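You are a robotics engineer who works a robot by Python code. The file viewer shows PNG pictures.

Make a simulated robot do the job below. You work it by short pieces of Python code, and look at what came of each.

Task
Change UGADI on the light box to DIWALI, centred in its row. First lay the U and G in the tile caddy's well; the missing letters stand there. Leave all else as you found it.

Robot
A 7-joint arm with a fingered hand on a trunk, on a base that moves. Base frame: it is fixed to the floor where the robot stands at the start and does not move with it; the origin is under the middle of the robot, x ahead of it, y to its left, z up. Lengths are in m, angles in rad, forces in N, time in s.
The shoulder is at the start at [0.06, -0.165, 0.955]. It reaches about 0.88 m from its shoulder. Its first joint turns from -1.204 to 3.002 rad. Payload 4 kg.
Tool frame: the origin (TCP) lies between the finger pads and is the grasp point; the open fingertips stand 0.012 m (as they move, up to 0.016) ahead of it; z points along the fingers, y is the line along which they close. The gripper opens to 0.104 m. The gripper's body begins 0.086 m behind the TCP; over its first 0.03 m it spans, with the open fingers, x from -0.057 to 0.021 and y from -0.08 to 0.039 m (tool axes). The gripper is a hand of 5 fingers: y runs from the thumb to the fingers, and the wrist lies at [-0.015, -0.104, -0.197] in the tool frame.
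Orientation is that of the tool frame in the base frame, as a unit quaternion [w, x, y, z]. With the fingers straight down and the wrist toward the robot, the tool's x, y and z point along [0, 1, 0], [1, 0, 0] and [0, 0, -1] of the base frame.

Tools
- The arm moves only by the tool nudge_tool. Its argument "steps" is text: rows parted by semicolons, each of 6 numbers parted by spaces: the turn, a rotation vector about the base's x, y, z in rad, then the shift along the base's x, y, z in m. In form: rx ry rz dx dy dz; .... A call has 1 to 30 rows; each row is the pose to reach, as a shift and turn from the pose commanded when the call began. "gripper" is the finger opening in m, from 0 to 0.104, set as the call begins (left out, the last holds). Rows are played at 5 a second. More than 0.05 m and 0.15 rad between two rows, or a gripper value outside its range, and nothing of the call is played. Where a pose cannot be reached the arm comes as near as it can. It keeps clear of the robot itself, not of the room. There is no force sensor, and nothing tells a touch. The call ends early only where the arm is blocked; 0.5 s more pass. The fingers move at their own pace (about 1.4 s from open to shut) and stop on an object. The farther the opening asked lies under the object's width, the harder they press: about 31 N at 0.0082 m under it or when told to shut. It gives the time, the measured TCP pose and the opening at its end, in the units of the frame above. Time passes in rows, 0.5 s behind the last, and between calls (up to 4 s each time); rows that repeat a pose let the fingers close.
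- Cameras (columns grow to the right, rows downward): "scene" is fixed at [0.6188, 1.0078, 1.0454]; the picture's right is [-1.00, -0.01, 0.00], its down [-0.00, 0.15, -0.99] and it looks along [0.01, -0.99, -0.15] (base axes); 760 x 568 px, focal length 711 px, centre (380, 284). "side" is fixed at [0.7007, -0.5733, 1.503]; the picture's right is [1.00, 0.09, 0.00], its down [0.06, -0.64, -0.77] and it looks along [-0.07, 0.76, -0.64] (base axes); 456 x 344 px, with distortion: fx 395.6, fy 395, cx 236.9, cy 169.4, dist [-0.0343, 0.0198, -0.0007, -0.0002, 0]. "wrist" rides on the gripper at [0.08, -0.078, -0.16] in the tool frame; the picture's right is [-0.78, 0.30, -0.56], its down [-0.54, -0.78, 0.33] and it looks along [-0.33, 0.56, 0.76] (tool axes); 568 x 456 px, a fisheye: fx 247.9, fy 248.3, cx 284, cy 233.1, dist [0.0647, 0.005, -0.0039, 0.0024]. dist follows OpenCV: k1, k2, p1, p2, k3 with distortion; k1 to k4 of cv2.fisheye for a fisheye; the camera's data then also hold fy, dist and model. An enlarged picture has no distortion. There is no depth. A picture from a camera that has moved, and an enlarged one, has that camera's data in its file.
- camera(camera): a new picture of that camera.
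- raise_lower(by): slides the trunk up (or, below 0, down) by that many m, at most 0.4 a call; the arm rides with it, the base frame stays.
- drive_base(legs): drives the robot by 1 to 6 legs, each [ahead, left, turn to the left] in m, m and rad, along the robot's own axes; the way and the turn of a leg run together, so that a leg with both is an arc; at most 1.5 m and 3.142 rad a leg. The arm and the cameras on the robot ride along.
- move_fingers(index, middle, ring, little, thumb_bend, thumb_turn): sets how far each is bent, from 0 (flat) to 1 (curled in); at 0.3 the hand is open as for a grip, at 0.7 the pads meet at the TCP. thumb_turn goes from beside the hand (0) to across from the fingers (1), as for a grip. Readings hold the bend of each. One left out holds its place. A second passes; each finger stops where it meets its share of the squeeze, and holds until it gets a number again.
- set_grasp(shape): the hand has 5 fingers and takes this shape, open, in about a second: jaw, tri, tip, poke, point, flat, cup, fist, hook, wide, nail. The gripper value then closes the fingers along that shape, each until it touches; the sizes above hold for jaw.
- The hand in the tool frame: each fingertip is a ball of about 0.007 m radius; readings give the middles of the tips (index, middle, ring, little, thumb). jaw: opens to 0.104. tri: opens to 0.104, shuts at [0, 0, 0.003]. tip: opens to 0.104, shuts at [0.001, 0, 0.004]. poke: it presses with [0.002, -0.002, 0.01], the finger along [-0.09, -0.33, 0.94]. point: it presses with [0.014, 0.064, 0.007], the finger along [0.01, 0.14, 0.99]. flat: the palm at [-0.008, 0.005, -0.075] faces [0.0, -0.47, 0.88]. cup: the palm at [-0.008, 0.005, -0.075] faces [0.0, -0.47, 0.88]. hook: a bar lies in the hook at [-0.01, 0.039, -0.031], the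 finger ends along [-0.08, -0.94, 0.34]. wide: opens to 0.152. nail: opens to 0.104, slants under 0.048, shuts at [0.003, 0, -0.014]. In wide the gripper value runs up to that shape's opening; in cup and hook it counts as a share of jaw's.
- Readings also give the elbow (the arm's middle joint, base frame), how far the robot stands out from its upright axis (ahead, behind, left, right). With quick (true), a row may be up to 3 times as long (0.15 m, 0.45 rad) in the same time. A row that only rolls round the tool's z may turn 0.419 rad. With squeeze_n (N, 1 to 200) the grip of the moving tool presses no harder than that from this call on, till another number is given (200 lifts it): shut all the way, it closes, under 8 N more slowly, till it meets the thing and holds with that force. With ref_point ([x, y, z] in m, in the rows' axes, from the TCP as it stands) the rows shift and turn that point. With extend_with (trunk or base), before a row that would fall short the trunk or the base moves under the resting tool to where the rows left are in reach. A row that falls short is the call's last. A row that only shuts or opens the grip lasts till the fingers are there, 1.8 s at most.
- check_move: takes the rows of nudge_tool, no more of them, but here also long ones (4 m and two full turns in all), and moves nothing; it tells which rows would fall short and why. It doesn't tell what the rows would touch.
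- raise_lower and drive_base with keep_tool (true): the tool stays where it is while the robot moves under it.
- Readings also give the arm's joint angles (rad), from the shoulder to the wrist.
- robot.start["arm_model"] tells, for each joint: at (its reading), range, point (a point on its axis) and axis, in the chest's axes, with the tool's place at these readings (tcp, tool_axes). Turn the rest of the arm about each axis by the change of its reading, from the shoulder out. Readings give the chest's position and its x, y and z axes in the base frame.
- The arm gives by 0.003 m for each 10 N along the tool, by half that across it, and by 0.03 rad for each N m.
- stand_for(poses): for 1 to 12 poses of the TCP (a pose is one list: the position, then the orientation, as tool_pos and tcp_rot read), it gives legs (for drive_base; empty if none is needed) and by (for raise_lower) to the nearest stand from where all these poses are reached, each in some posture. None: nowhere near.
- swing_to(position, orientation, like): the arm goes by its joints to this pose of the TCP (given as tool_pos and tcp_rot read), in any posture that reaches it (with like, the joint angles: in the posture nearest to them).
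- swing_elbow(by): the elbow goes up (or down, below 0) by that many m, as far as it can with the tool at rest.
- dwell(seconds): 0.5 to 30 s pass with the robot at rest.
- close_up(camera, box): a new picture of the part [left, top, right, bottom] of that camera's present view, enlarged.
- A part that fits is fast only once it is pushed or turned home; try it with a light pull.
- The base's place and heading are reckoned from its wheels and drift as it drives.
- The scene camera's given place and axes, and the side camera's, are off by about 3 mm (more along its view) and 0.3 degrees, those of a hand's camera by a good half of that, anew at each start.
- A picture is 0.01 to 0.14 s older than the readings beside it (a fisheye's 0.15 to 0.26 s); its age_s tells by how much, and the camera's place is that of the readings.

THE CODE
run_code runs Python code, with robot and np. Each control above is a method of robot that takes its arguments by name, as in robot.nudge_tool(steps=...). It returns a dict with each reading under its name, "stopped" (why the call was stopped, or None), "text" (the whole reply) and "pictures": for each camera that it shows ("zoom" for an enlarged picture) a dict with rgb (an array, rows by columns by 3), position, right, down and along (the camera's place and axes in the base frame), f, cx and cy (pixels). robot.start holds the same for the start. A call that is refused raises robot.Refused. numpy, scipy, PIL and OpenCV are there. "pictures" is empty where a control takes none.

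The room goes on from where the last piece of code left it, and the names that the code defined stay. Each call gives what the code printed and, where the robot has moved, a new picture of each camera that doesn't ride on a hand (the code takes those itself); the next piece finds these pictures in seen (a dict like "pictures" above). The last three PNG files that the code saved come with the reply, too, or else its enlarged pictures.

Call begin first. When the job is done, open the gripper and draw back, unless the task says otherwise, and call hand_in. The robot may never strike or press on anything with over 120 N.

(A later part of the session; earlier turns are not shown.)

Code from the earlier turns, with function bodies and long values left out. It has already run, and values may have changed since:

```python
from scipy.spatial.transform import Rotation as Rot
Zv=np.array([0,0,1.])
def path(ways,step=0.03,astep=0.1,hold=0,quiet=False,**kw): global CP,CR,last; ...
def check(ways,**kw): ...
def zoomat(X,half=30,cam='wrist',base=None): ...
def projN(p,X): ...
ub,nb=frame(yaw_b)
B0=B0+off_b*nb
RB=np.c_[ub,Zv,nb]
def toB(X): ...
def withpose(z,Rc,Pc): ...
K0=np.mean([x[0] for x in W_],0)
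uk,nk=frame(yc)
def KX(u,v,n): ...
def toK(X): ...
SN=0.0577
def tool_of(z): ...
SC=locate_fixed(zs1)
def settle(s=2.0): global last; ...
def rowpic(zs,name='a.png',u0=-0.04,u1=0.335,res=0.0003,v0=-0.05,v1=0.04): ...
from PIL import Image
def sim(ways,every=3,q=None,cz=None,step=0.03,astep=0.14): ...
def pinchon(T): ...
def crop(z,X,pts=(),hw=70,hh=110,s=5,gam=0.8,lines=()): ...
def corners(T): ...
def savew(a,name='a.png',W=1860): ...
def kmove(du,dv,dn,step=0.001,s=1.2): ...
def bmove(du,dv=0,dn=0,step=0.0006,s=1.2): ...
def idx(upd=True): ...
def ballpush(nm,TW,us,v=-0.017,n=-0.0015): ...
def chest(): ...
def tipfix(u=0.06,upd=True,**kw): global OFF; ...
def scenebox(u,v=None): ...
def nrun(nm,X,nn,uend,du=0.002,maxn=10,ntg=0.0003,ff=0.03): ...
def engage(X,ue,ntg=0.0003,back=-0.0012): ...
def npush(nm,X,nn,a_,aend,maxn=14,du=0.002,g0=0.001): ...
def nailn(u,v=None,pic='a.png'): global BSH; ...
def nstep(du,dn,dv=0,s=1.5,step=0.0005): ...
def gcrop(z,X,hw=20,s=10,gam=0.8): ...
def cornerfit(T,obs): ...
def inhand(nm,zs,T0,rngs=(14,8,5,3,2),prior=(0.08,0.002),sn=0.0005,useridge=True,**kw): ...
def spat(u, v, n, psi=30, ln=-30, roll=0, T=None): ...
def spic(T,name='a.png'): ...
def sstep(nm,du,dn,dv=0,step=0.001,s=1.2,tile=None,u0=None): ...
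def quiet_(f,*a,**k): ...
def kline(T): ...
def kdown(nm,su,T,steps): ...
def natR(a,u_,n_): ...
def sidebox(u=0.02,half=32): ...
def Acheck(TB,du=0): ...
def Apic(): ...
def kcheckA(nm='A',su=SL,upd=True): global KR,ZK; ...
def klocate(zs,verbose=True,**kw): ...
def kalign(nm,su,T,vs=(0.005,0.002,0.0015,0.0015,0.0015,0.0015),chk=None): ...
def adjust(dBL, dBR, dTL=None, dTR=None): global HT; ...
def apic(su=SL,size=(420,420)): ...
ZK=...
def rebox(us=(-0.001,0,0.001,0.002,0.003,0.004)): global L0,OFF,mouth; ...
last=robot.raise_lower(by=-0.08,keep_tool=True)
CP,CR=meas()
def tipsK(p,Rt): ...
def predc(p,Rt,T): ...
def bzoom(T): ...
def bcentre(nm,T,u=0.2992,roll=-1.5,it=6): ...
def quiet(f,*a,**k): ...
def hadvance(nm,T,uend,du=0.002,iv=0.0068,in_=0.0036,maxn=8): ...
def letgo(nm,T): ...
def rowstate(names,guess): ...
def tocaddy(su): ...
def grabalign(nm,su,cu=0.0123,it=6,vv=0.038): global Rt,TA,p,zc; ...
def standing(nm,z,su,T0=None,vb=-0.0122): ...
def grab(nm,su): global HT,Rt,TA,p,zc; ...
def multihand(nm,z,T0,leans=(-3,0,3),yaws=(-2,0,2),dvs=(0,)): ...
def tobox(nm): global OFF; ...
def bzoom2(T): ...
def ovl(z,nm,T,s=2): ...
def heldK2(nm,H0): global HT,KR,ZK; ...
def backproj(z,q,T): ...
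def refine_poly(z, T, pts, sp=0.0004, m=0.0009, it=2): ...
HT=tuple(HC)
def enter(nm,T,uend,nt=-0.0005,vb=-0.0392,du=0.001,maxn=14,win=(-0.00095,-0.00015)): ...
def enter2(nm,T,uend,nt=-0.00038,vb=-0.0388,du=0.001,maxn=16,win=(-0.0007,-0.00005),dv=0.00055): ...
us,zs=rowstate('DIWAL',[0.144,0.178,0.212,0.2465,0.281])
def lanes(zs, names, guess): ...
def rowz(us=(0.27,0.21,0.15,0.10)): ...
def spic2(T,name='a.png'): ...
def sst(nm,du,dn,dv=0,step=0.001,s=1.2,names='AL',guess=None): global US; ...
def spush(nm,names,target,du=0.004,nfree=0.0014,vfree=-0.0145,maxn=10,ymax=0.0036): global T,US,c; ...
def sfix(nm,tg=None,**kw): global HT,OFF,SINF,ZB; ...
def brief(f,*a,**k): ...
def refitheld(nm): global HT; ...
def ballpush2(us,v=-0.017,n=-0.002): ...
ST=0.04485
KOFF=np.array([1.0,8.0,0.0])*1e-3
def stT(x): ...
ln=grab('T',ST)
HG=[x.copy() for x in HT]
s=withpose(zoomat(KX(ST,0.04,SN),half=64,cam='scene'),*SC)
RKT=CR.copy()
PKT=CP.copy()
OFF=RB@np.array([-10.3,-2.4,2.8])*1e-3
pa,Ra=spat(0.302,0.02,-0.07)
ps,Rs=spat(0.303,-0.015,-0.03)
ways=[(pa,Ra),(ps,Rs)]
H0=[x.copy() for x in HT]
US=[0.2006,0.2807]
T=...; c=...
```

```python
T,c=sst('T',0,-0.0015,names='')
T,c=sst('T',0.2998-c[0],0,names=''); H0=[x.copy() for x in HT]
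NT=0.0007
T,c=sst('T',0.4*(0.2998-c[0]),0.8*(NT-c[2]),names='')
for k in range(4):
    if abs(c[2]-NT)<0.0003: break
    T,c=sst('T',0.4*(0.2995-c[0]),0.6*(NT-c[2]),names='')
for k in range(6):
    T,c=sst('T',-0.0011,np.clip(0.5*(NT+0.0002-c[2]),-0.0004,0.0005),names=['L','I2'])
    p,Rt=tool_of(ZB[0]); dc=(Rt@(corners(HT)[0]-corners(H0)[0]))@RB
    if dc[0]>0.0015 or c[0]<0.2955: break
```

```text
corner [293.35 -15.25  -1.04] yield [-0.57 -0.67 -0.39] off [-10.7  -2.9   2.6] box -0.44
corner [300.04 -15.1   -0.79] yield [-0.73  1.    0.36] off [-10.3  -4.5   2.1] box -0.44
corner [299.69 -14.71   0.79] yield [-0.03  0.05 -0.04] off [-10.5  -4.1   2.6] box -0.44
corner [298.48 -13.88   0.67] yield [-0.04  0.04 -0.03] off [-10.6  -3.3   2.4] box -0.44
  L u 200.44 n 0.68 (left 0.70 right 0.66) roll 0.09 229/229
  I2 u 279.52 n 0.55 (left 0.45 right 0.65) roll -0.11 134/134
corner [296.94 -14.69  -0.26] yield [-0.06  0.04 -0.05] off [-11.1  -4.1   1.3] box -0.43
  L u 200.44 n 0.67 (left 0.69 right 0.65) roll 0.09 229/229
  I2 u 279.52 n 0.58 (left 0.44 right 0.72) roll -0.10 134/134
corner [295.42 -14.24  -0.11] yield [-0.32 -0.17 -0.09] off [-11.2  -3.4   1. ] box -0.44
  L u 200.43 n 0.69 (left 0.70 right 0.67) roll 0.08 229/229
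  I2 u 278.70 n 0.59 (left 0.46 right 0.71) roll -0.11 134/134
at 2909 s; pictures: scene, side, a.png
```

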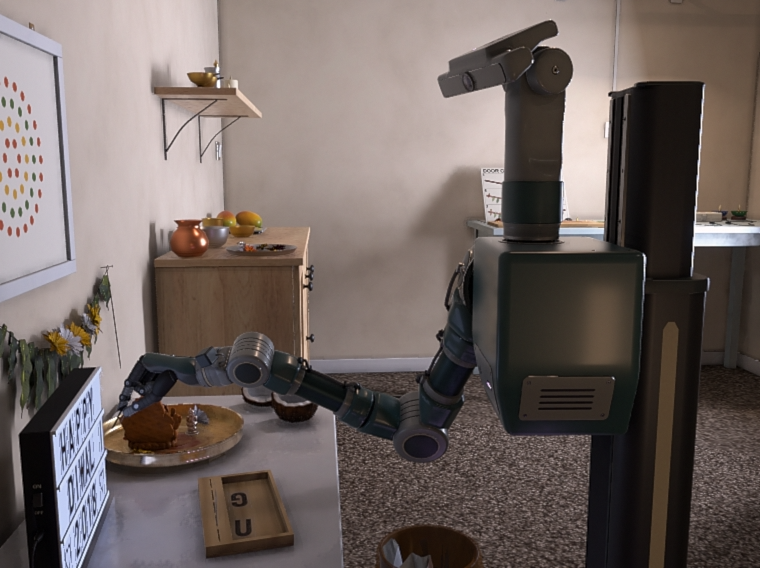

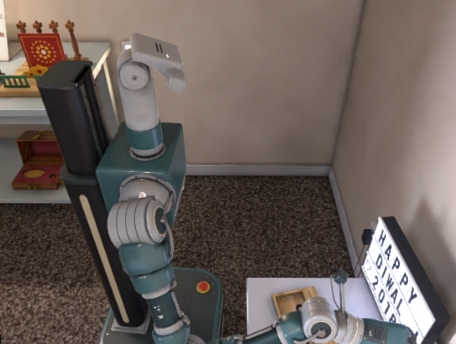

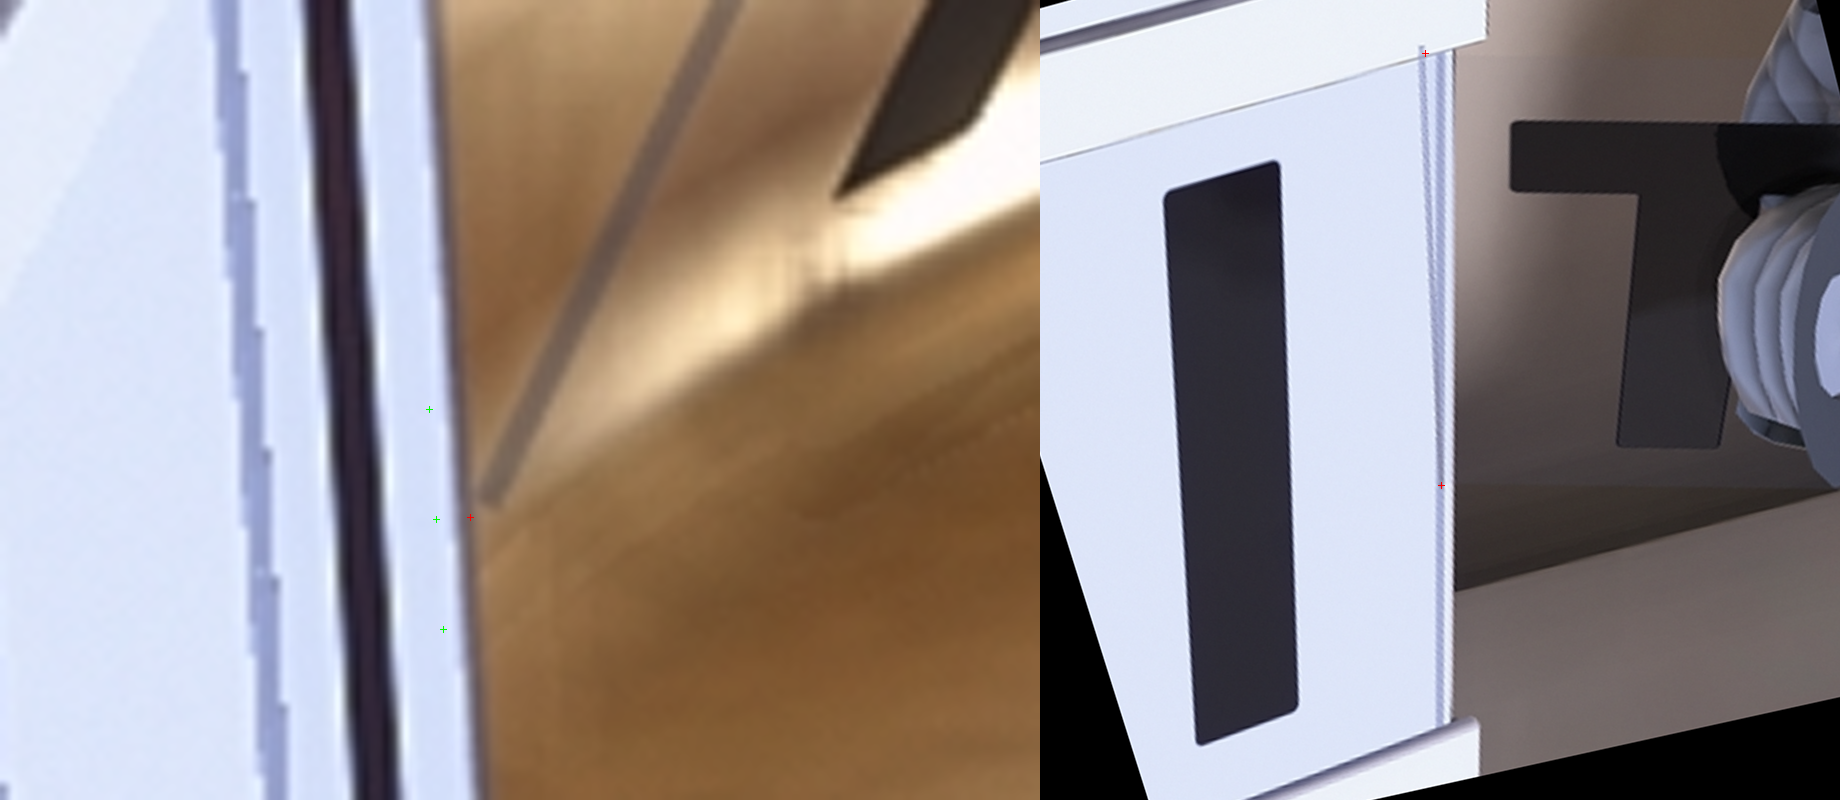

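```python
T,c=sst('T',0.0010,-0.0003,names=['L','I2'])
for k in range(3):
    if 0.2962<c[0]<0.2973: break
    T,c=sst('T',0.6*(0.2967-c[0]),0,names='')
T,c=sst('T',0,0.0015,names=['L','I2'])
```

```text
corner [296.92 -14.39   0.57] yield [-0.34  0.35  0.52] off [-10.7  -4.1   1.4] box -0.43
  L u 200.47 n 0.59 (left 0.62 right 0.57) roll 0.09 229/229
  I2 u 278.70 n 0.47 (left 0.32 right 0.63) roll -0.12 134/134
corner [297.56 -15.99   0.84] yield [ 0.29 -1.37 -1.03] off [-10.7  -4.    1.7] box -0.43
  L u 200.45 n 0.64 (left 0.66 right 0.63) roll 0.08 229/229
  I2 u 278.66 n 0.57 (left 0.41 right 0.73) roll -0.10 134/134
at 2912 s; pictures: scene, side, a.png
```

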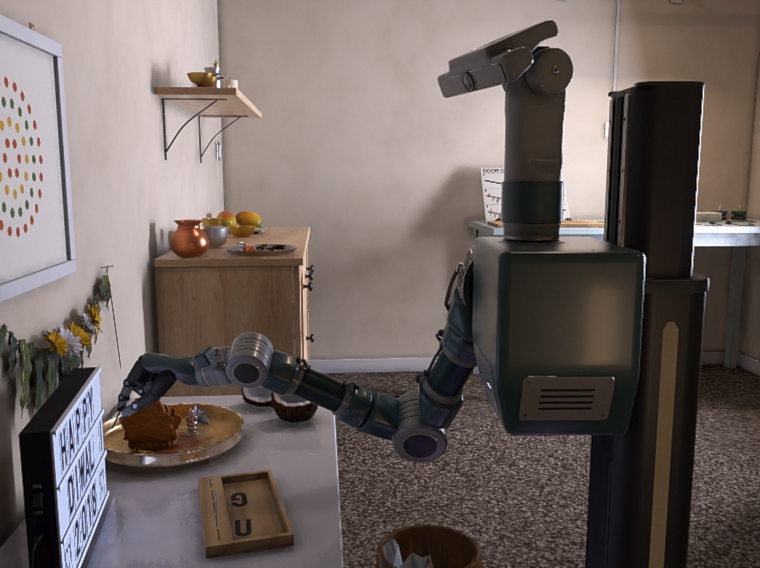

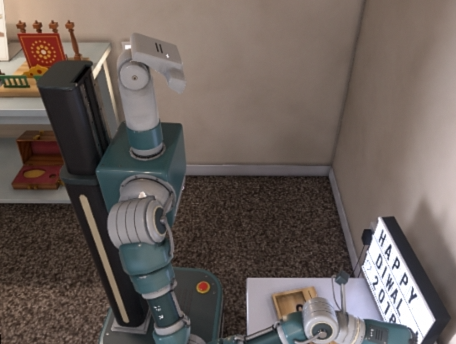

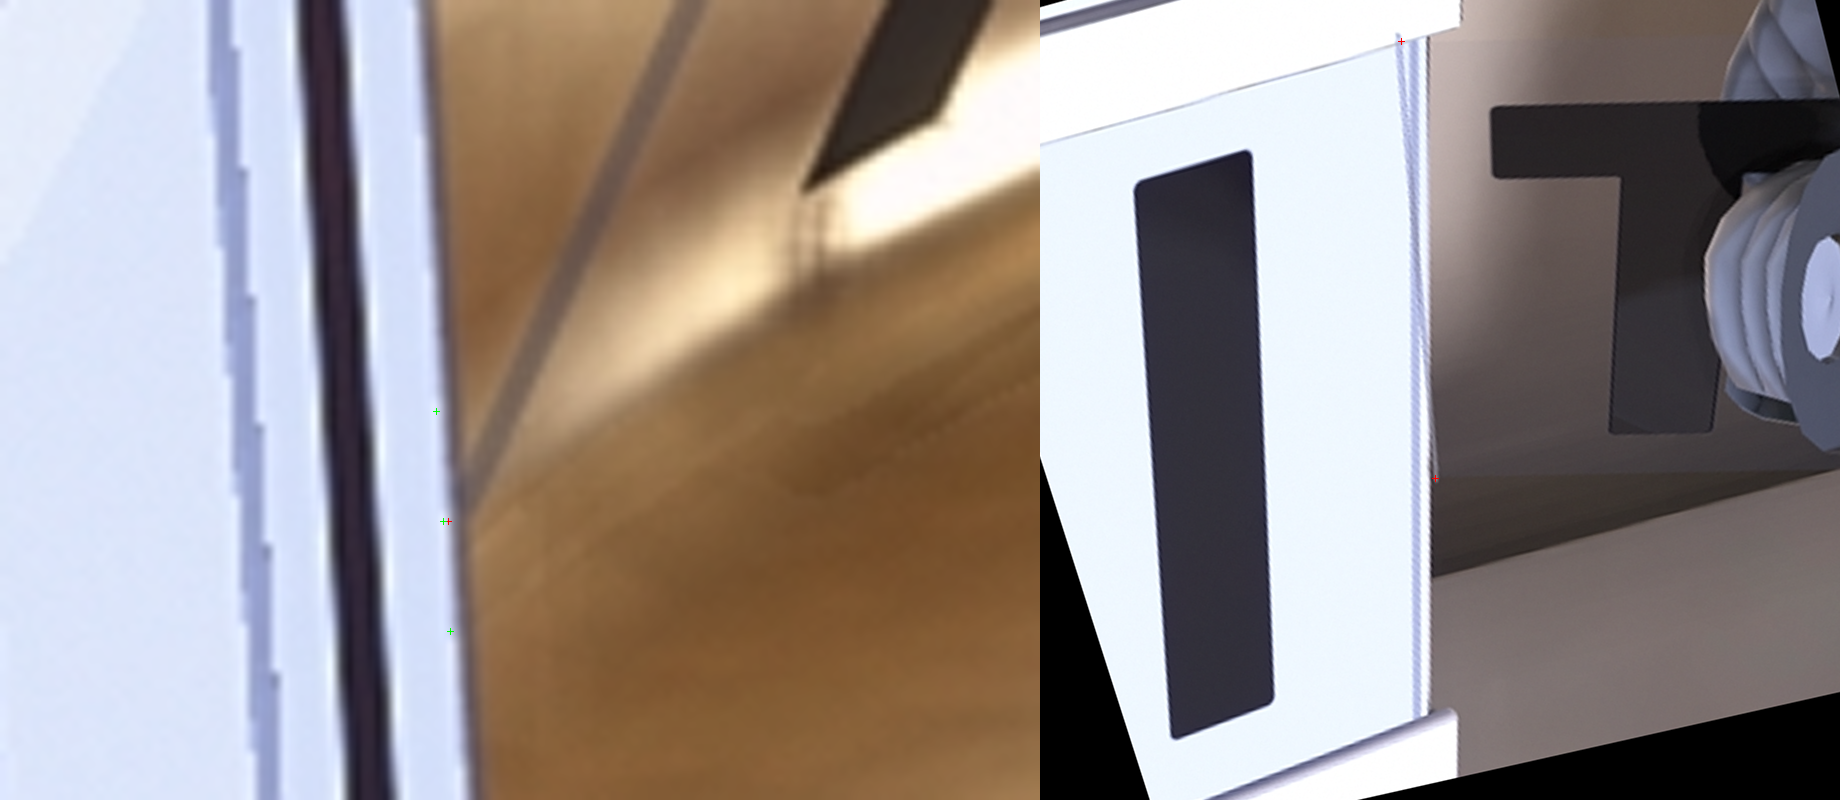

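```python
def spush(nm,names,target,du=0.004,nfree=0.0014,vfree=-0.0145,maxn=10,ymax=0.0036,moving=None):
    global T,c,US
    for k in range(maxn):
        p,Rt=tool_of(ZB[0]); dc=(Rt@(corners(HT)[0]-corners(H0)[0]))@RB; cf=c-dc; rem=US[-1]-target
        if rem<0.0005: break
        st=min(du,rem); g=list(US); g[-1]=min(g[-1],c[0]-st-0.0176)
        for i in range(len(g)-2,-1,-1): g[i]=min(g[i],g[i+1]-0.0344)
        T,c=sst(nm,-st,np.clip(0.5*(nfree-cf[2]),-0.0005,0.0005),np.clip(0.3*(vfree-cf[1]),-0.0005,0.0005),step=0.0008,s=1.0,names=names,guess=g)
        p,Rt=tool_of(ZB[0]); dc=(Rt@(corners(HT)[0]-corners(H0)[0]))@RB
        if dc[0]>ymax or dc[2]<-0.003: print('STOP yield'); break
        if c[0]<US[-1]+0.0160: print('STOP corner over the tile'); break
        if len(US)>1 and np.diff(US).min()<0.0335: print('STOP overlap'); break
spush('T',['L','I2'],0.236,du=0.002,nfree=0.0019,maxn=4,ymax=0.002)
```

```text
corner [296.86 -15.62   1.04] yield [ 1.08 -1.42 -0.8 ] off [-10.2  -3.6   1.7] box -0.43
  L u 200.43 n 0.73 (left 0.72 right 0.73) roll 0.09 229/229
  I2 u 278.65 n 0.76 (left 0.56 right 0.96) roll -0.06 134/134
corner [295.57 -16.19   0.92] yield [ 2.16 -2.35 -1.66] off [-10.5  -3.1   2.4] box -0.44
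  L u 200.48 n 0.64 (left 0.65 right 0.63) roll 0.08 229/229
  I2 u 277.59 n 0.63 (left 0.49 right 0.77) roll -0.10 134/134
STOP yield
at 2916 s; pictures: scene, side, a.png
```

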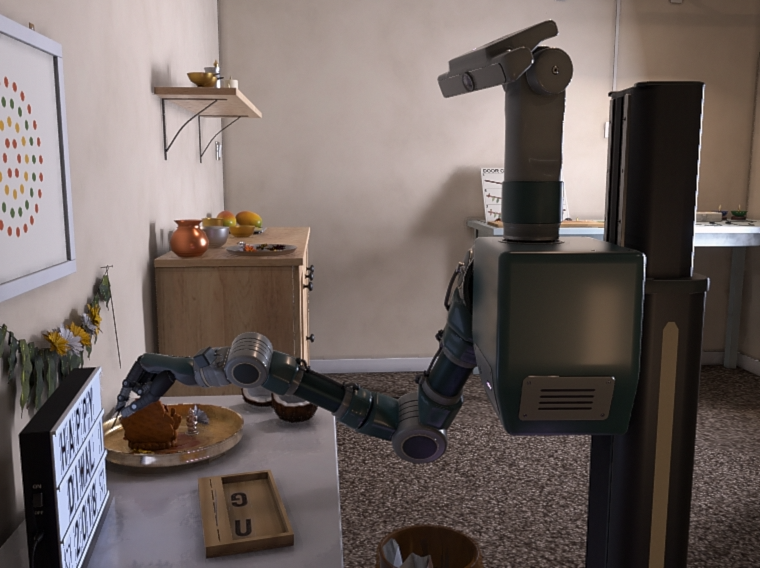

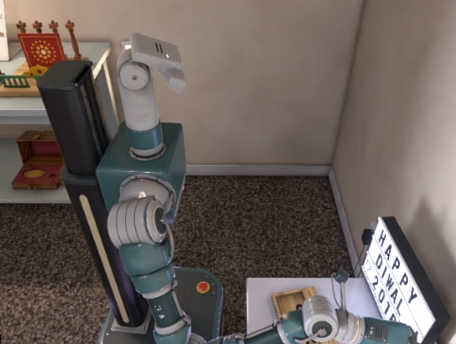

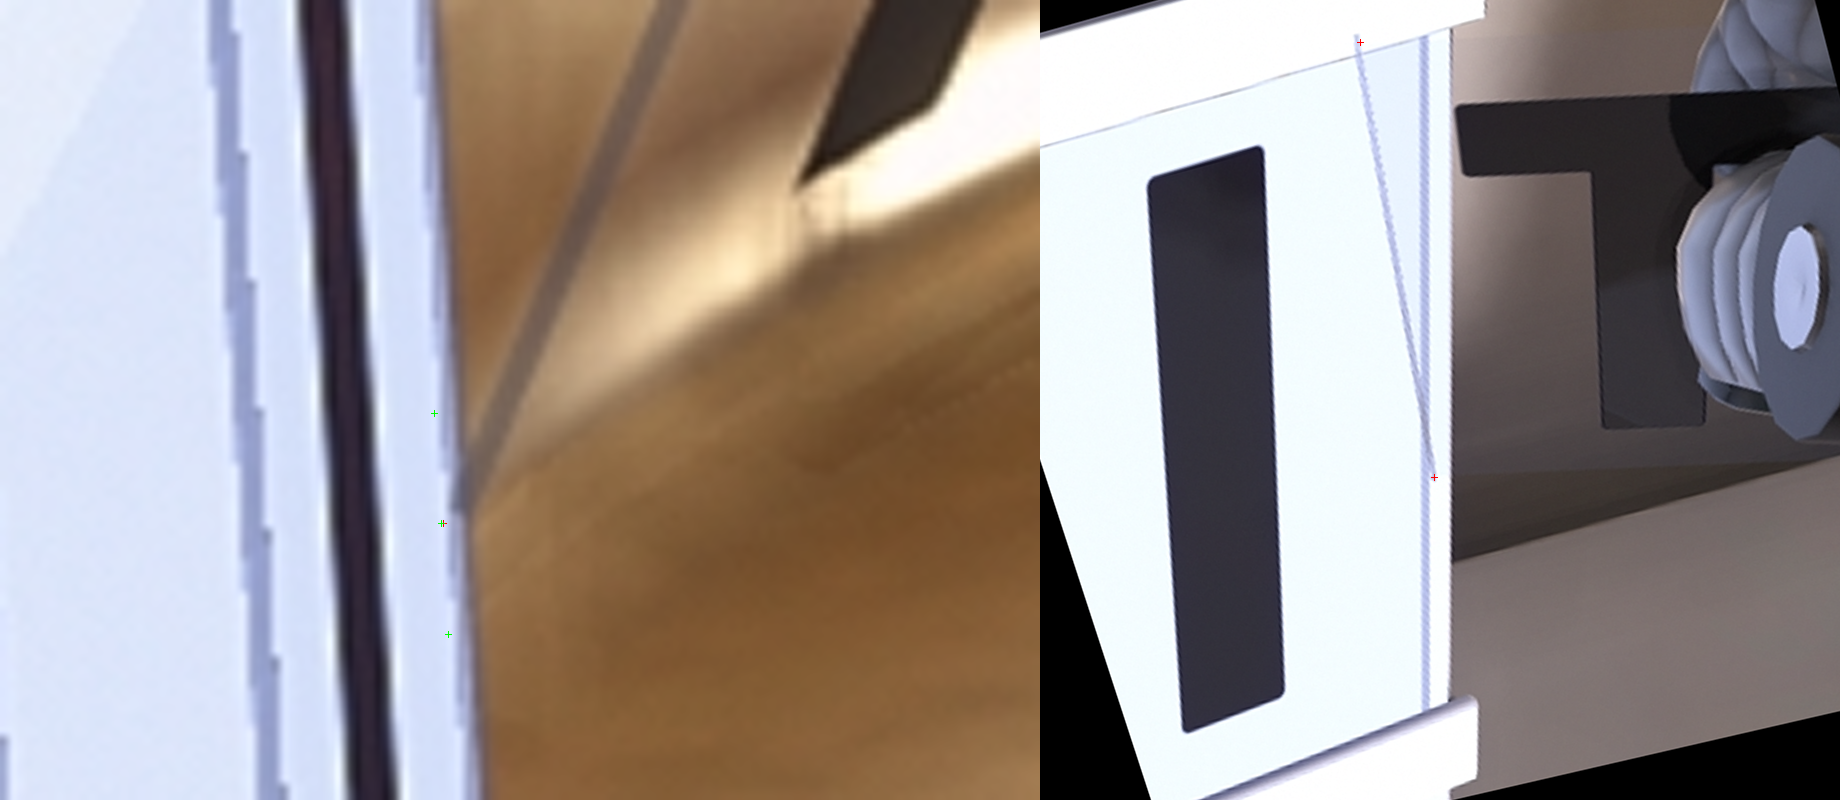

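```python
spush('T',['L','I2'],0.238,du=0.004,nfree=0.0016,maxn=5,ymax=0.004); pinchon(HT)
```

```text
corner [292.48 -16.51   0.98] yield [ 2.11 -2.17 -1.24] off [-9.6 -3.4  2.5] box -0.43
  L u 200.50 n 0.63 (left 0.64 right 0.62) roll 0.06 229/229
  I2 u 274.47 n 0.69 (left 0.54 right 0.83) roll -0.05 134/134
corner [287.85 -17.12   0.98] yield [ 2.62 -2.47 -1.62] off [-10.7  -3.7   3.2] box -0.43
  L u 200.52 n 0.64 (left 0.64 right 0.63) roll 0.04 229/229
  I2 u 269.87 n 0.62 (left 0.47 right 0.77) roll -0.05 134/134
corner [281.55 -16.87   1.09] yield [ 0.44 -1.09 -0.66] off [-10.8  -4.9   2.9] box -0.39
  L u 200.49 n 0.74 (left 0.73 right 0.75) roll 0.05 229/229
  I2 u 265.26 n 0.72 (left 0.58 right 0.86) roll -0.04 134/134
corner [278.29 -14.36   0.8 ] yield [ 1.52 -0.89  0.02] off [-11.2  -3.    2. ] box -0.39
  L u 200.49 n 0.66 (left 0.67 right 0.64) roll 0.01 229/229
  I2 u 260.35 n 0.52 (left 0.41 right 0.62) roll -0.08 134/134
corner [275.71 -15.63   0.85] yield [ 2.07 -1.38 -0.47] off [-10.3  -3.4   2.1] box -0.39
  L u 200.51 n 0.66 (left 0.67 right 0.66) roll 0.02 229/229
  I2 u 257.71 n 0.68 (left 0.55 right 0.82) roll -0.06 134/134
  contacts on tile [array([ 9.6, 15.4,  4.4]), array([10.2, 15.6, -8.8])]
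at 2928 s; pictures: scene, side, a.png
```

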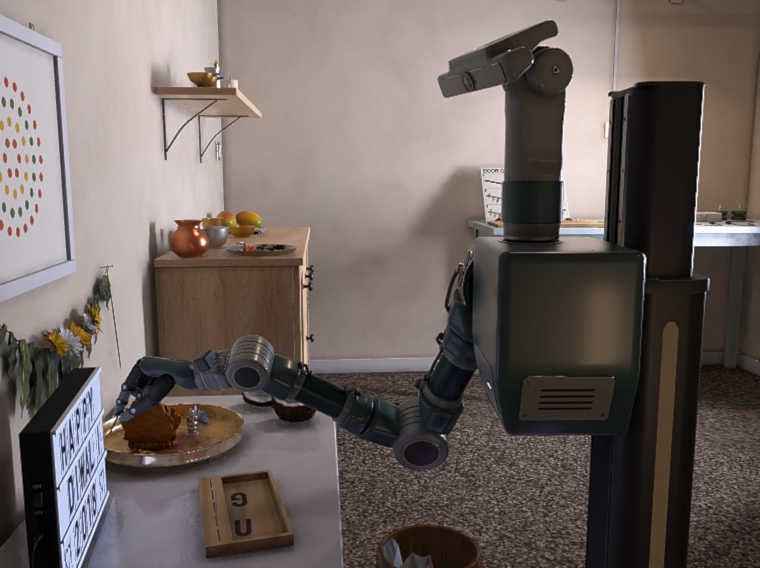

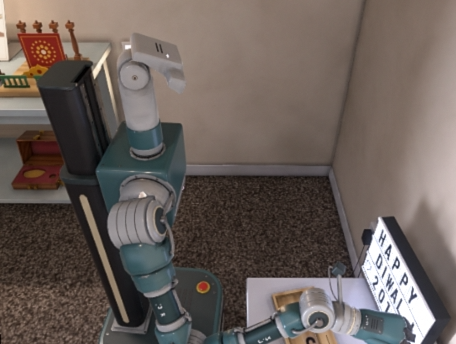

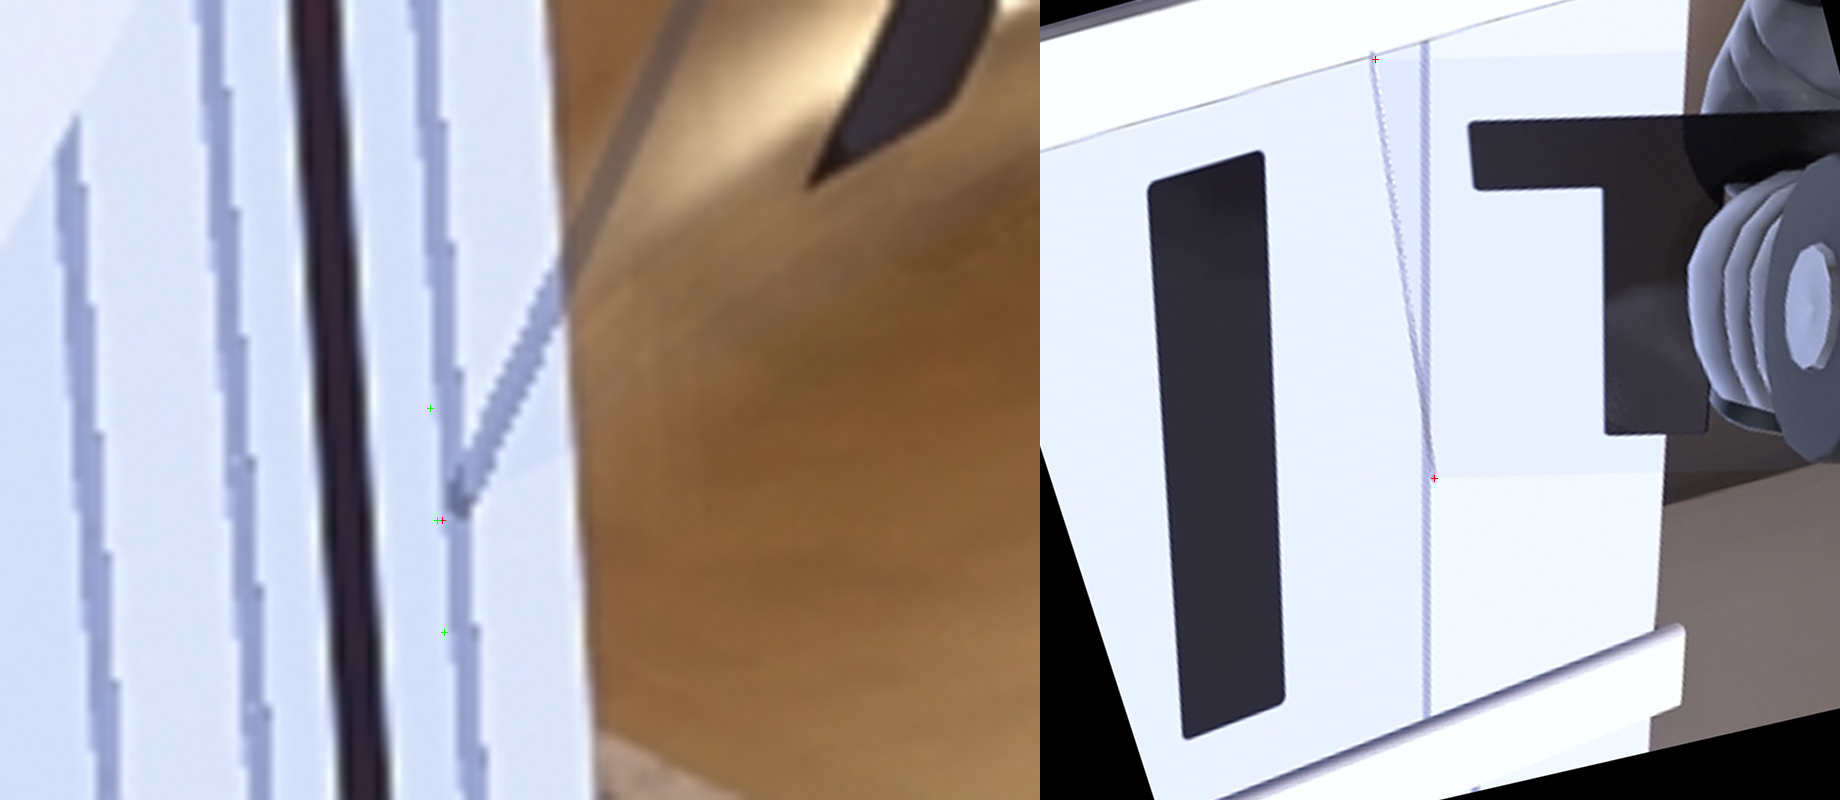

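```python
spush('T',['L','I2'],0.2385,du=0.004,nfree=0.0016,maxn=6,ymax=0.004)
spush('T',['L','I2'],0.2348,du=0.0012,nfree=0.0016,maxn=5,ymax=0.004); pinchon(HT)
```

```text
corner [270.55 -15.65   0.87] yield [ 1.94 -1.09 -0.17] off [-11.4  -3.7   1.7] box -0.38
  L u 200.56 n 0.62 (left 0.63 right 0.62) roll -0.00 229/229
  I2 u 252.55 n 0.53 (left 0.34 right 0.72) roll 0.37 169/169
corner [267.68 -15.74   0.96] yield [ 2.12 -1.53 -0.71] off [-10.4  -3.3   2.1] box -0.39
  L u 200.56 n 0.68 (left 0.67 right 0.69) roll -0.01 244/244
  I2 u 249.62 n 0.64 (left 0.42 right 0.85) roll 0.42 173/173
corner [263.74 -16.09   0.88] yield [ 1.87 -1.73 -1.05] off [-10.1  -3.4   2.3] box -0.38
  L u 200.58 n 0.62 (left 0.61 right 0.62) roll -0.04 259/259
  I2 u 245.72 n 0.56 (left 0.43 right 0.70) roll 0.24 193/193
corner [258.61 -15.85   0.97] yield [ 1.57 -0.88 -0.03] off [-10.9  -3.9   1.6] box -0.35
  L u 200.58 n 0.70 (left 0.67 right 0.73) roll -0.05 265/265
  I2 u 240.54 n 0.72 (left 0.55 right 0.89) roll -0.01 250/250
corner [257.86 -16.01   0.81] yield [ 2.31 -1.54 -0.73] off [-10.4  -3.6   1.8] box -0.35
  L u 200.60 n 0.59 (left 0.59 right 0.58) roll -0.06 284/284
  I2 u 239.86 n 0.57 (left 0.40 right 0.73) roll -0.03 264/264
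corner [256.74 -16.32   0.79] yield [ 2.67 -2.14 -1.47] off [-10.5  -3.3   2.5] box -0.35
  L u 200.57 n 0.63 (left 0.61 right 0.65) roll -0.07 312/312
  I2 u 238.75 n 0.62 (left 0.48 right 0.77) roll -0.01 259/259
corner [254.84 -16.03   0.92] yield [ 1.66 -1.38 -0.7 ] off [-10.2  -3.7   2.2] box -0.35
  L u 200.57 n 0.73 (left 0.69 right 0.77) roll -0.06 311/311
  I2 u 236.85 n 0.74 (left 0.58 right 0.91) roll 0.01 268/268
corner [254.08 -17.23   0.89] yield [ 2.45 -2.   -1.34] off [-10.6  -4.3   2.8] box -0.34
  L u 200.59 n 0.73 (left 0.71 right 0.75) roll -0.06 342/342
  I2 u 236.10 n 0.75 (left 0.57 right 0.93) roll -0.03 268/268
corner [253.39 -16.4    0.82] yield [ 2.38 -1.59 -0.91] off [-10.   -4.1   2.6] box -0.34
  L u 200.59 n 0.70 (left 0.75 right 0.65) roll -0.06 359/359
  I2 u 235.43 n 0.71 (left 0.50 right 0.92) roll -0.03 268/268
corner [253.06 -15.33   0.77] yield [ 2.93 -1.15 -0.22] off [-10.2  -3.6   2. ] box -0.34
  L u 200.58 n 0.67 (left 0.61 right 0.74) roll -0.07 361/361
  I2 u 235.13 n 0.69 (left 0.50 right 0.88) roll -0.02 268/268
  contacts on tile [array([ 9.6, 15.2,  4.5]), array([10.2, 15.5, -8.6])]
at 2948 s; pictures: scene, side, a.png
```

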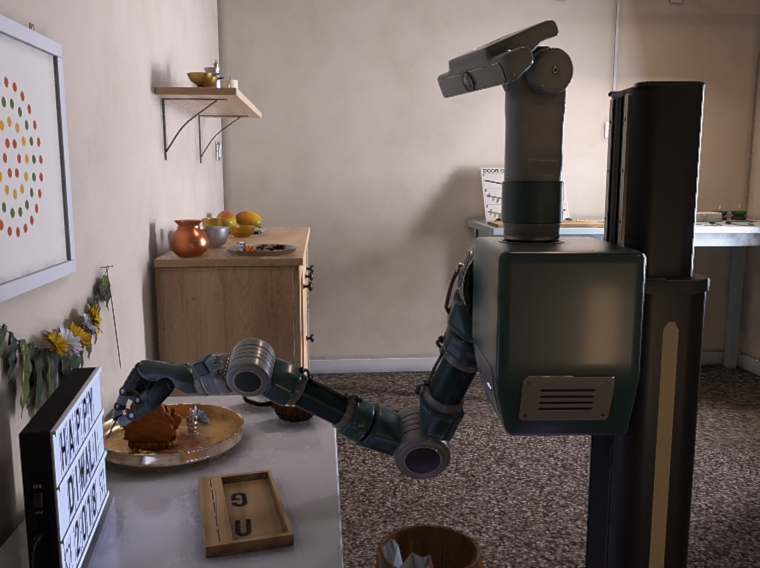

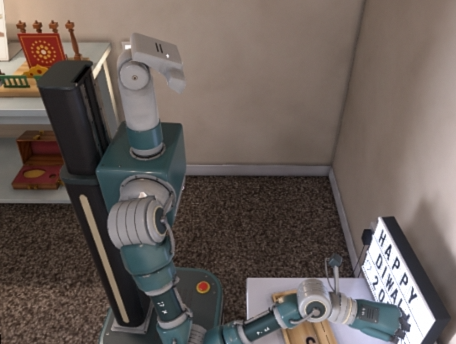

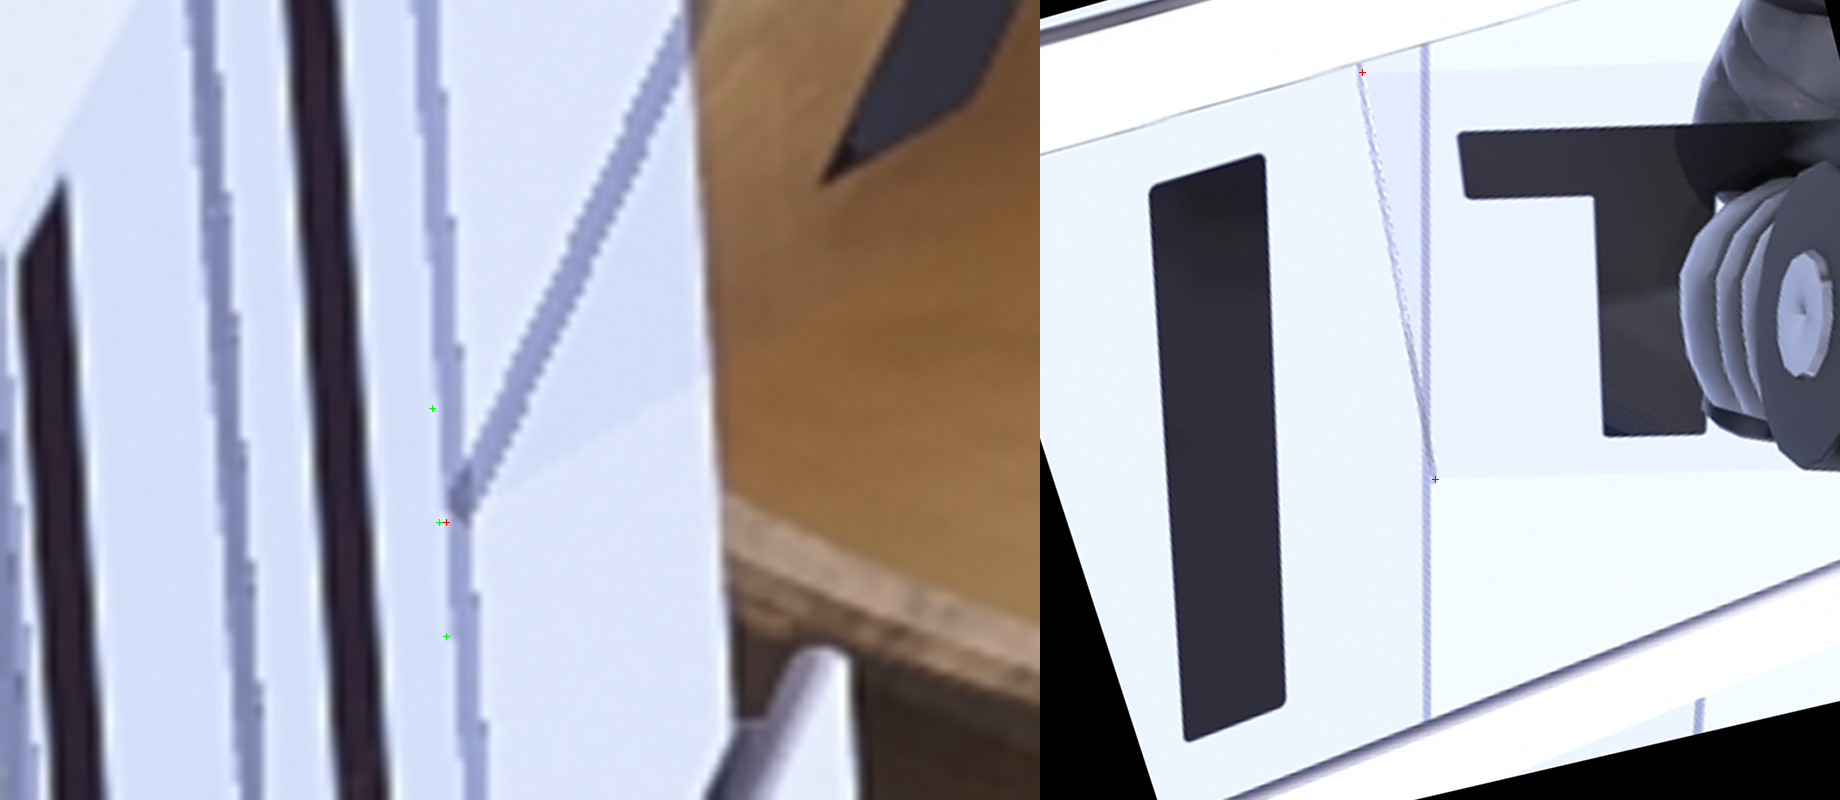

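```python
bmove(0.005,0,0,step=0.001,s=0.5); bmove(0.004,0,-0.008,step=0.002,s=0.5)
US=[0.0626,0.0971,0.1318,0.1661,0.2006,0.2351]
bmove(0.05,0,-0.03,step=0.006,s=1.2); T,c=quiet(sfix,'T'); pinchon(HT)
zs=rowz([0.28,0.22,0.16,0.10,0.04,0.0]); US=lanes(zs,['D','I','W','A','L','I2'],US); print('word centre',(US[0]+US[-1])/2,np.mean(US))
Image.fromarray(rowpic(zs,name=None,u0=-0.02,u1=0.32,res=0.0002)).save('b.png')
```

```text
contacts on tile [array([ 9.6, 15.4,  4.4]), array([10.2, 15.7, -8.7])]
Traceback (most recent call last):
  File "code364", line 4, in <module>
    zs=rowz([0.28,0.22,0.16,0.10,0.04,0.0]); US=lanes(zs,['D','I','W','A','L','I2'],US); print('word centre',(US[0]+US[-1])/2,np.mean(US))
                                                ~~~~~^^^^^^^^^^^^^^^^^^^^^^^^^^^^^^^^^^
  File "code333", line 5, in lanes
    u_,s_=findu(zs,nm,u-0.008,u+0.008); O,U_,V_,inf=fittile(zs,nm,BX(u_,-0.007,0.0),rngs=(6,3,2),prior=(0.02,0.0005))
                                                    ~~~~~~~^^^^^^^^^^^^^^^^^^^^^^^^^^^^^^^^^^^^^^^^^^^^^^^^^^^^^^^^^^
  File "code32", line 4, in fittile
    return fitplane(zs,O,ub if U is None else U,Zv if V is None else V,*TT[n_],rngs=rngs,prior=prior,verbose=verbose,**kw)
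  File "code19", line 61, in fitplane
    if not ee: raise RuntimeError('no edges')
               ^^^^^^^^^^^^^^^^^^^^^^^^^^^^^^
RuntimeError: no edges
at 2955 s; pictures: scene, side, 6238_zoom.png, 6239_zoom.png, 6240_zoom.png
```

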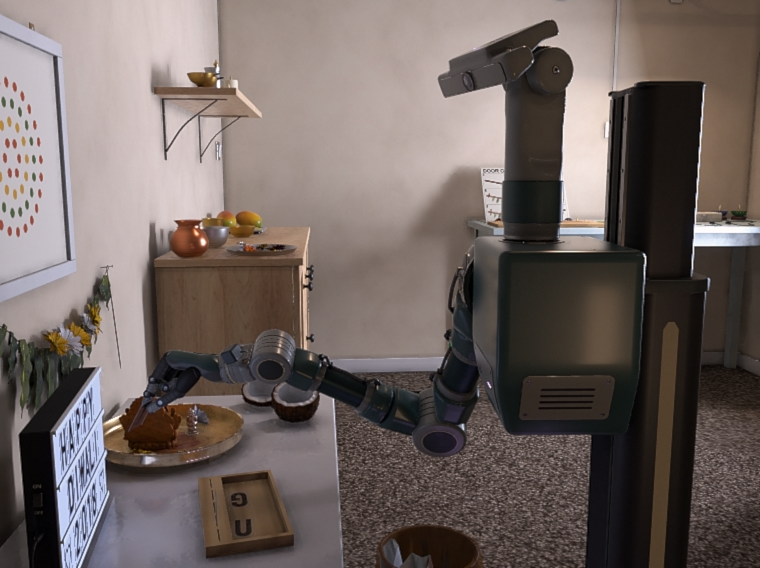

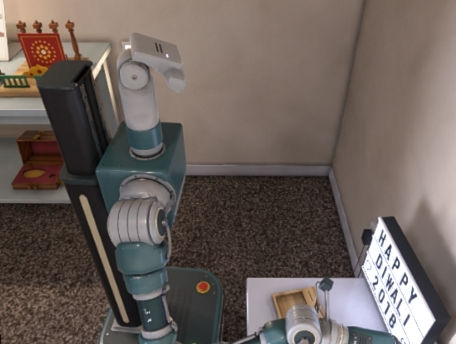

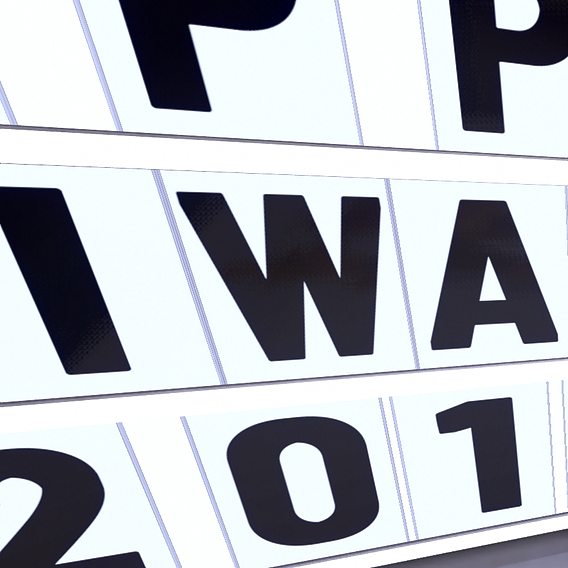

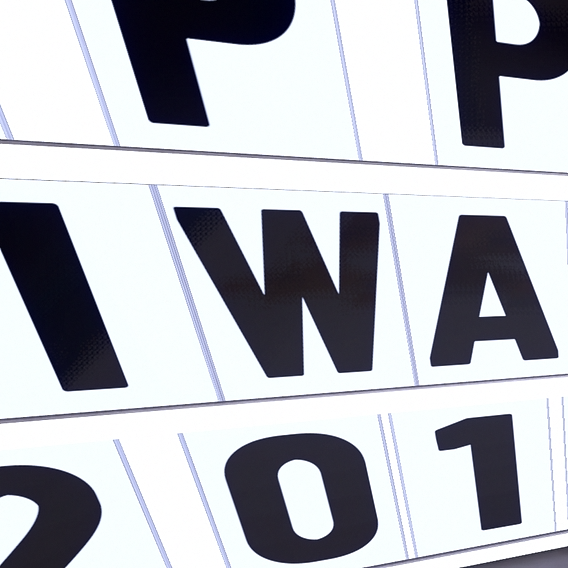

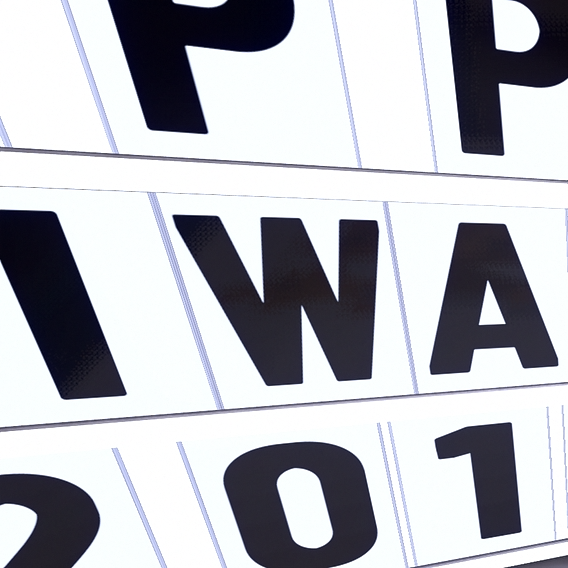

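```python
print('CP',CP,'toB',toB(CP+OFF),'toK',toK(CP+KOFF))
p1,R1=spat(0.302,0.02,-0.07); print(p1, toB(p1+OFF))
print('PKT',toK(PKT+KOFF), 'box',toB(PKT+OFF))
print(Rot.from_matrix(RKT@CR.T).as_rotvec())
print(check([(p1,R1),(p1+0.04*Zv,R1),(PKT+0.075*Zv,RKT),(PKT+0.02*Zv,RKT)]))
print(K0,B0,uk,nk,ub,nb)
print(last['joint angles'])
```

```text
CP [ 1.0097 -0.1583  0.657 ] toB [ 0.3196  0.0279 -0.0763] toK [0.1533 0.1297 0.1472]
[ 0.9763 -0.1587  0.6925] [ 0.3132  0.0634 -0.1091]
PKT [0.0569 0.061  0.0573] box [ 0.2317 -0.0407 -0.1745]
[0.0159 0.5542 0.5834]
every row is in reach
fingertips at the last pose, as now bent (base frame): [[0.901, -0.086, 0.605], [0.892, -0.118, 0.653], [0.892, -0.136, 0.654], [0.893, -0.15, 0.656], [0.889, -0.089, 0.604]]
[ 0.8254 -0.0458  0.5268] [1.0203 0.1805 0.625 ] [ 0.2884 -0.9575  0.    ] [0.9575 0.2884 0.    ] [ 0.2008 -0.9796  0.    ] [0.9796 0.2008 0.    ]
[0.161, 0.539, 0.0, 1.955, 0.14, -0.806, 0.808]
at 2955 s; pictures: scene, side
```

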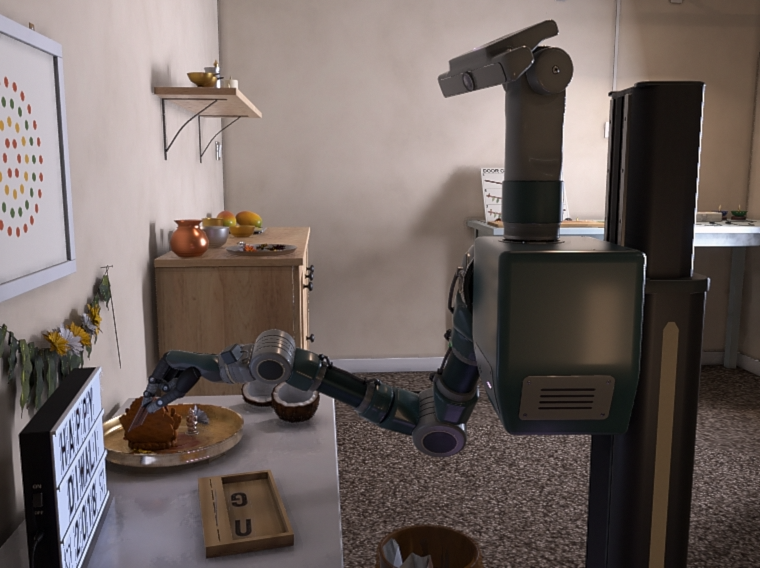

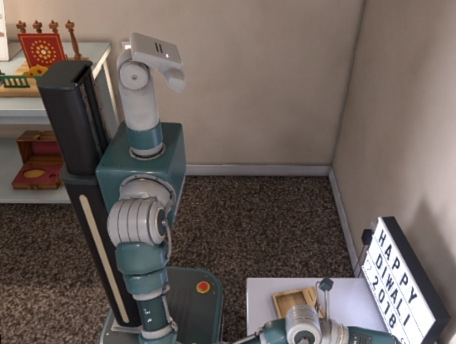

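```python
path([(p1,R1),(p1+0.01*Zv,R1),(PKT+0.075*Zv,RKT),(PKT+0.025*Zv,RKT)],step=0.015,astep=0.06); settle(1.5)
T=heldK2('T',HT)
print([(toK(c)*1e3).round(1) for c in corners(T)])
```

```text
at [ 0.8952 -0.0896  0.6116] err mm [-0.7  2.3 -1.8] rot [-0.004  0.004 -0.001] gap 0.0 q [0.204, 0.915, -0.133, 1.997, 1.093, -1.129, 0.419] chest z 0.8885
tool K [55.42 85.83 57.09] rot [-4.   3.5  1. ] n 313 342 0.28 KOFF [ 0.2  9.5 -0.8]
  c [43.87 66.68 60.42] roll 2.10 yaw -1.27 lean -1.17 corners [28.12 33.09 61.47] [62.09 34.34 60.72] lean -1.17 | hand [ 4.1  0.4 22.2] 128 143 0.16 2
  contacts on tile [array([ 9.6, 15.4,  4.5]), array([10.3, 15.9, -8.7])]
[array([28.1, 33.1, 61.5]), array([25.7, 99. , 60.1]), array([62.1, 34.3, 60.7]), array([ 59.6, 100.3,  59.4])]
at 2962 s; pictures: scene, side, 6248_zoom.png, 6249_zoom.png, 6250_zoom.png
```

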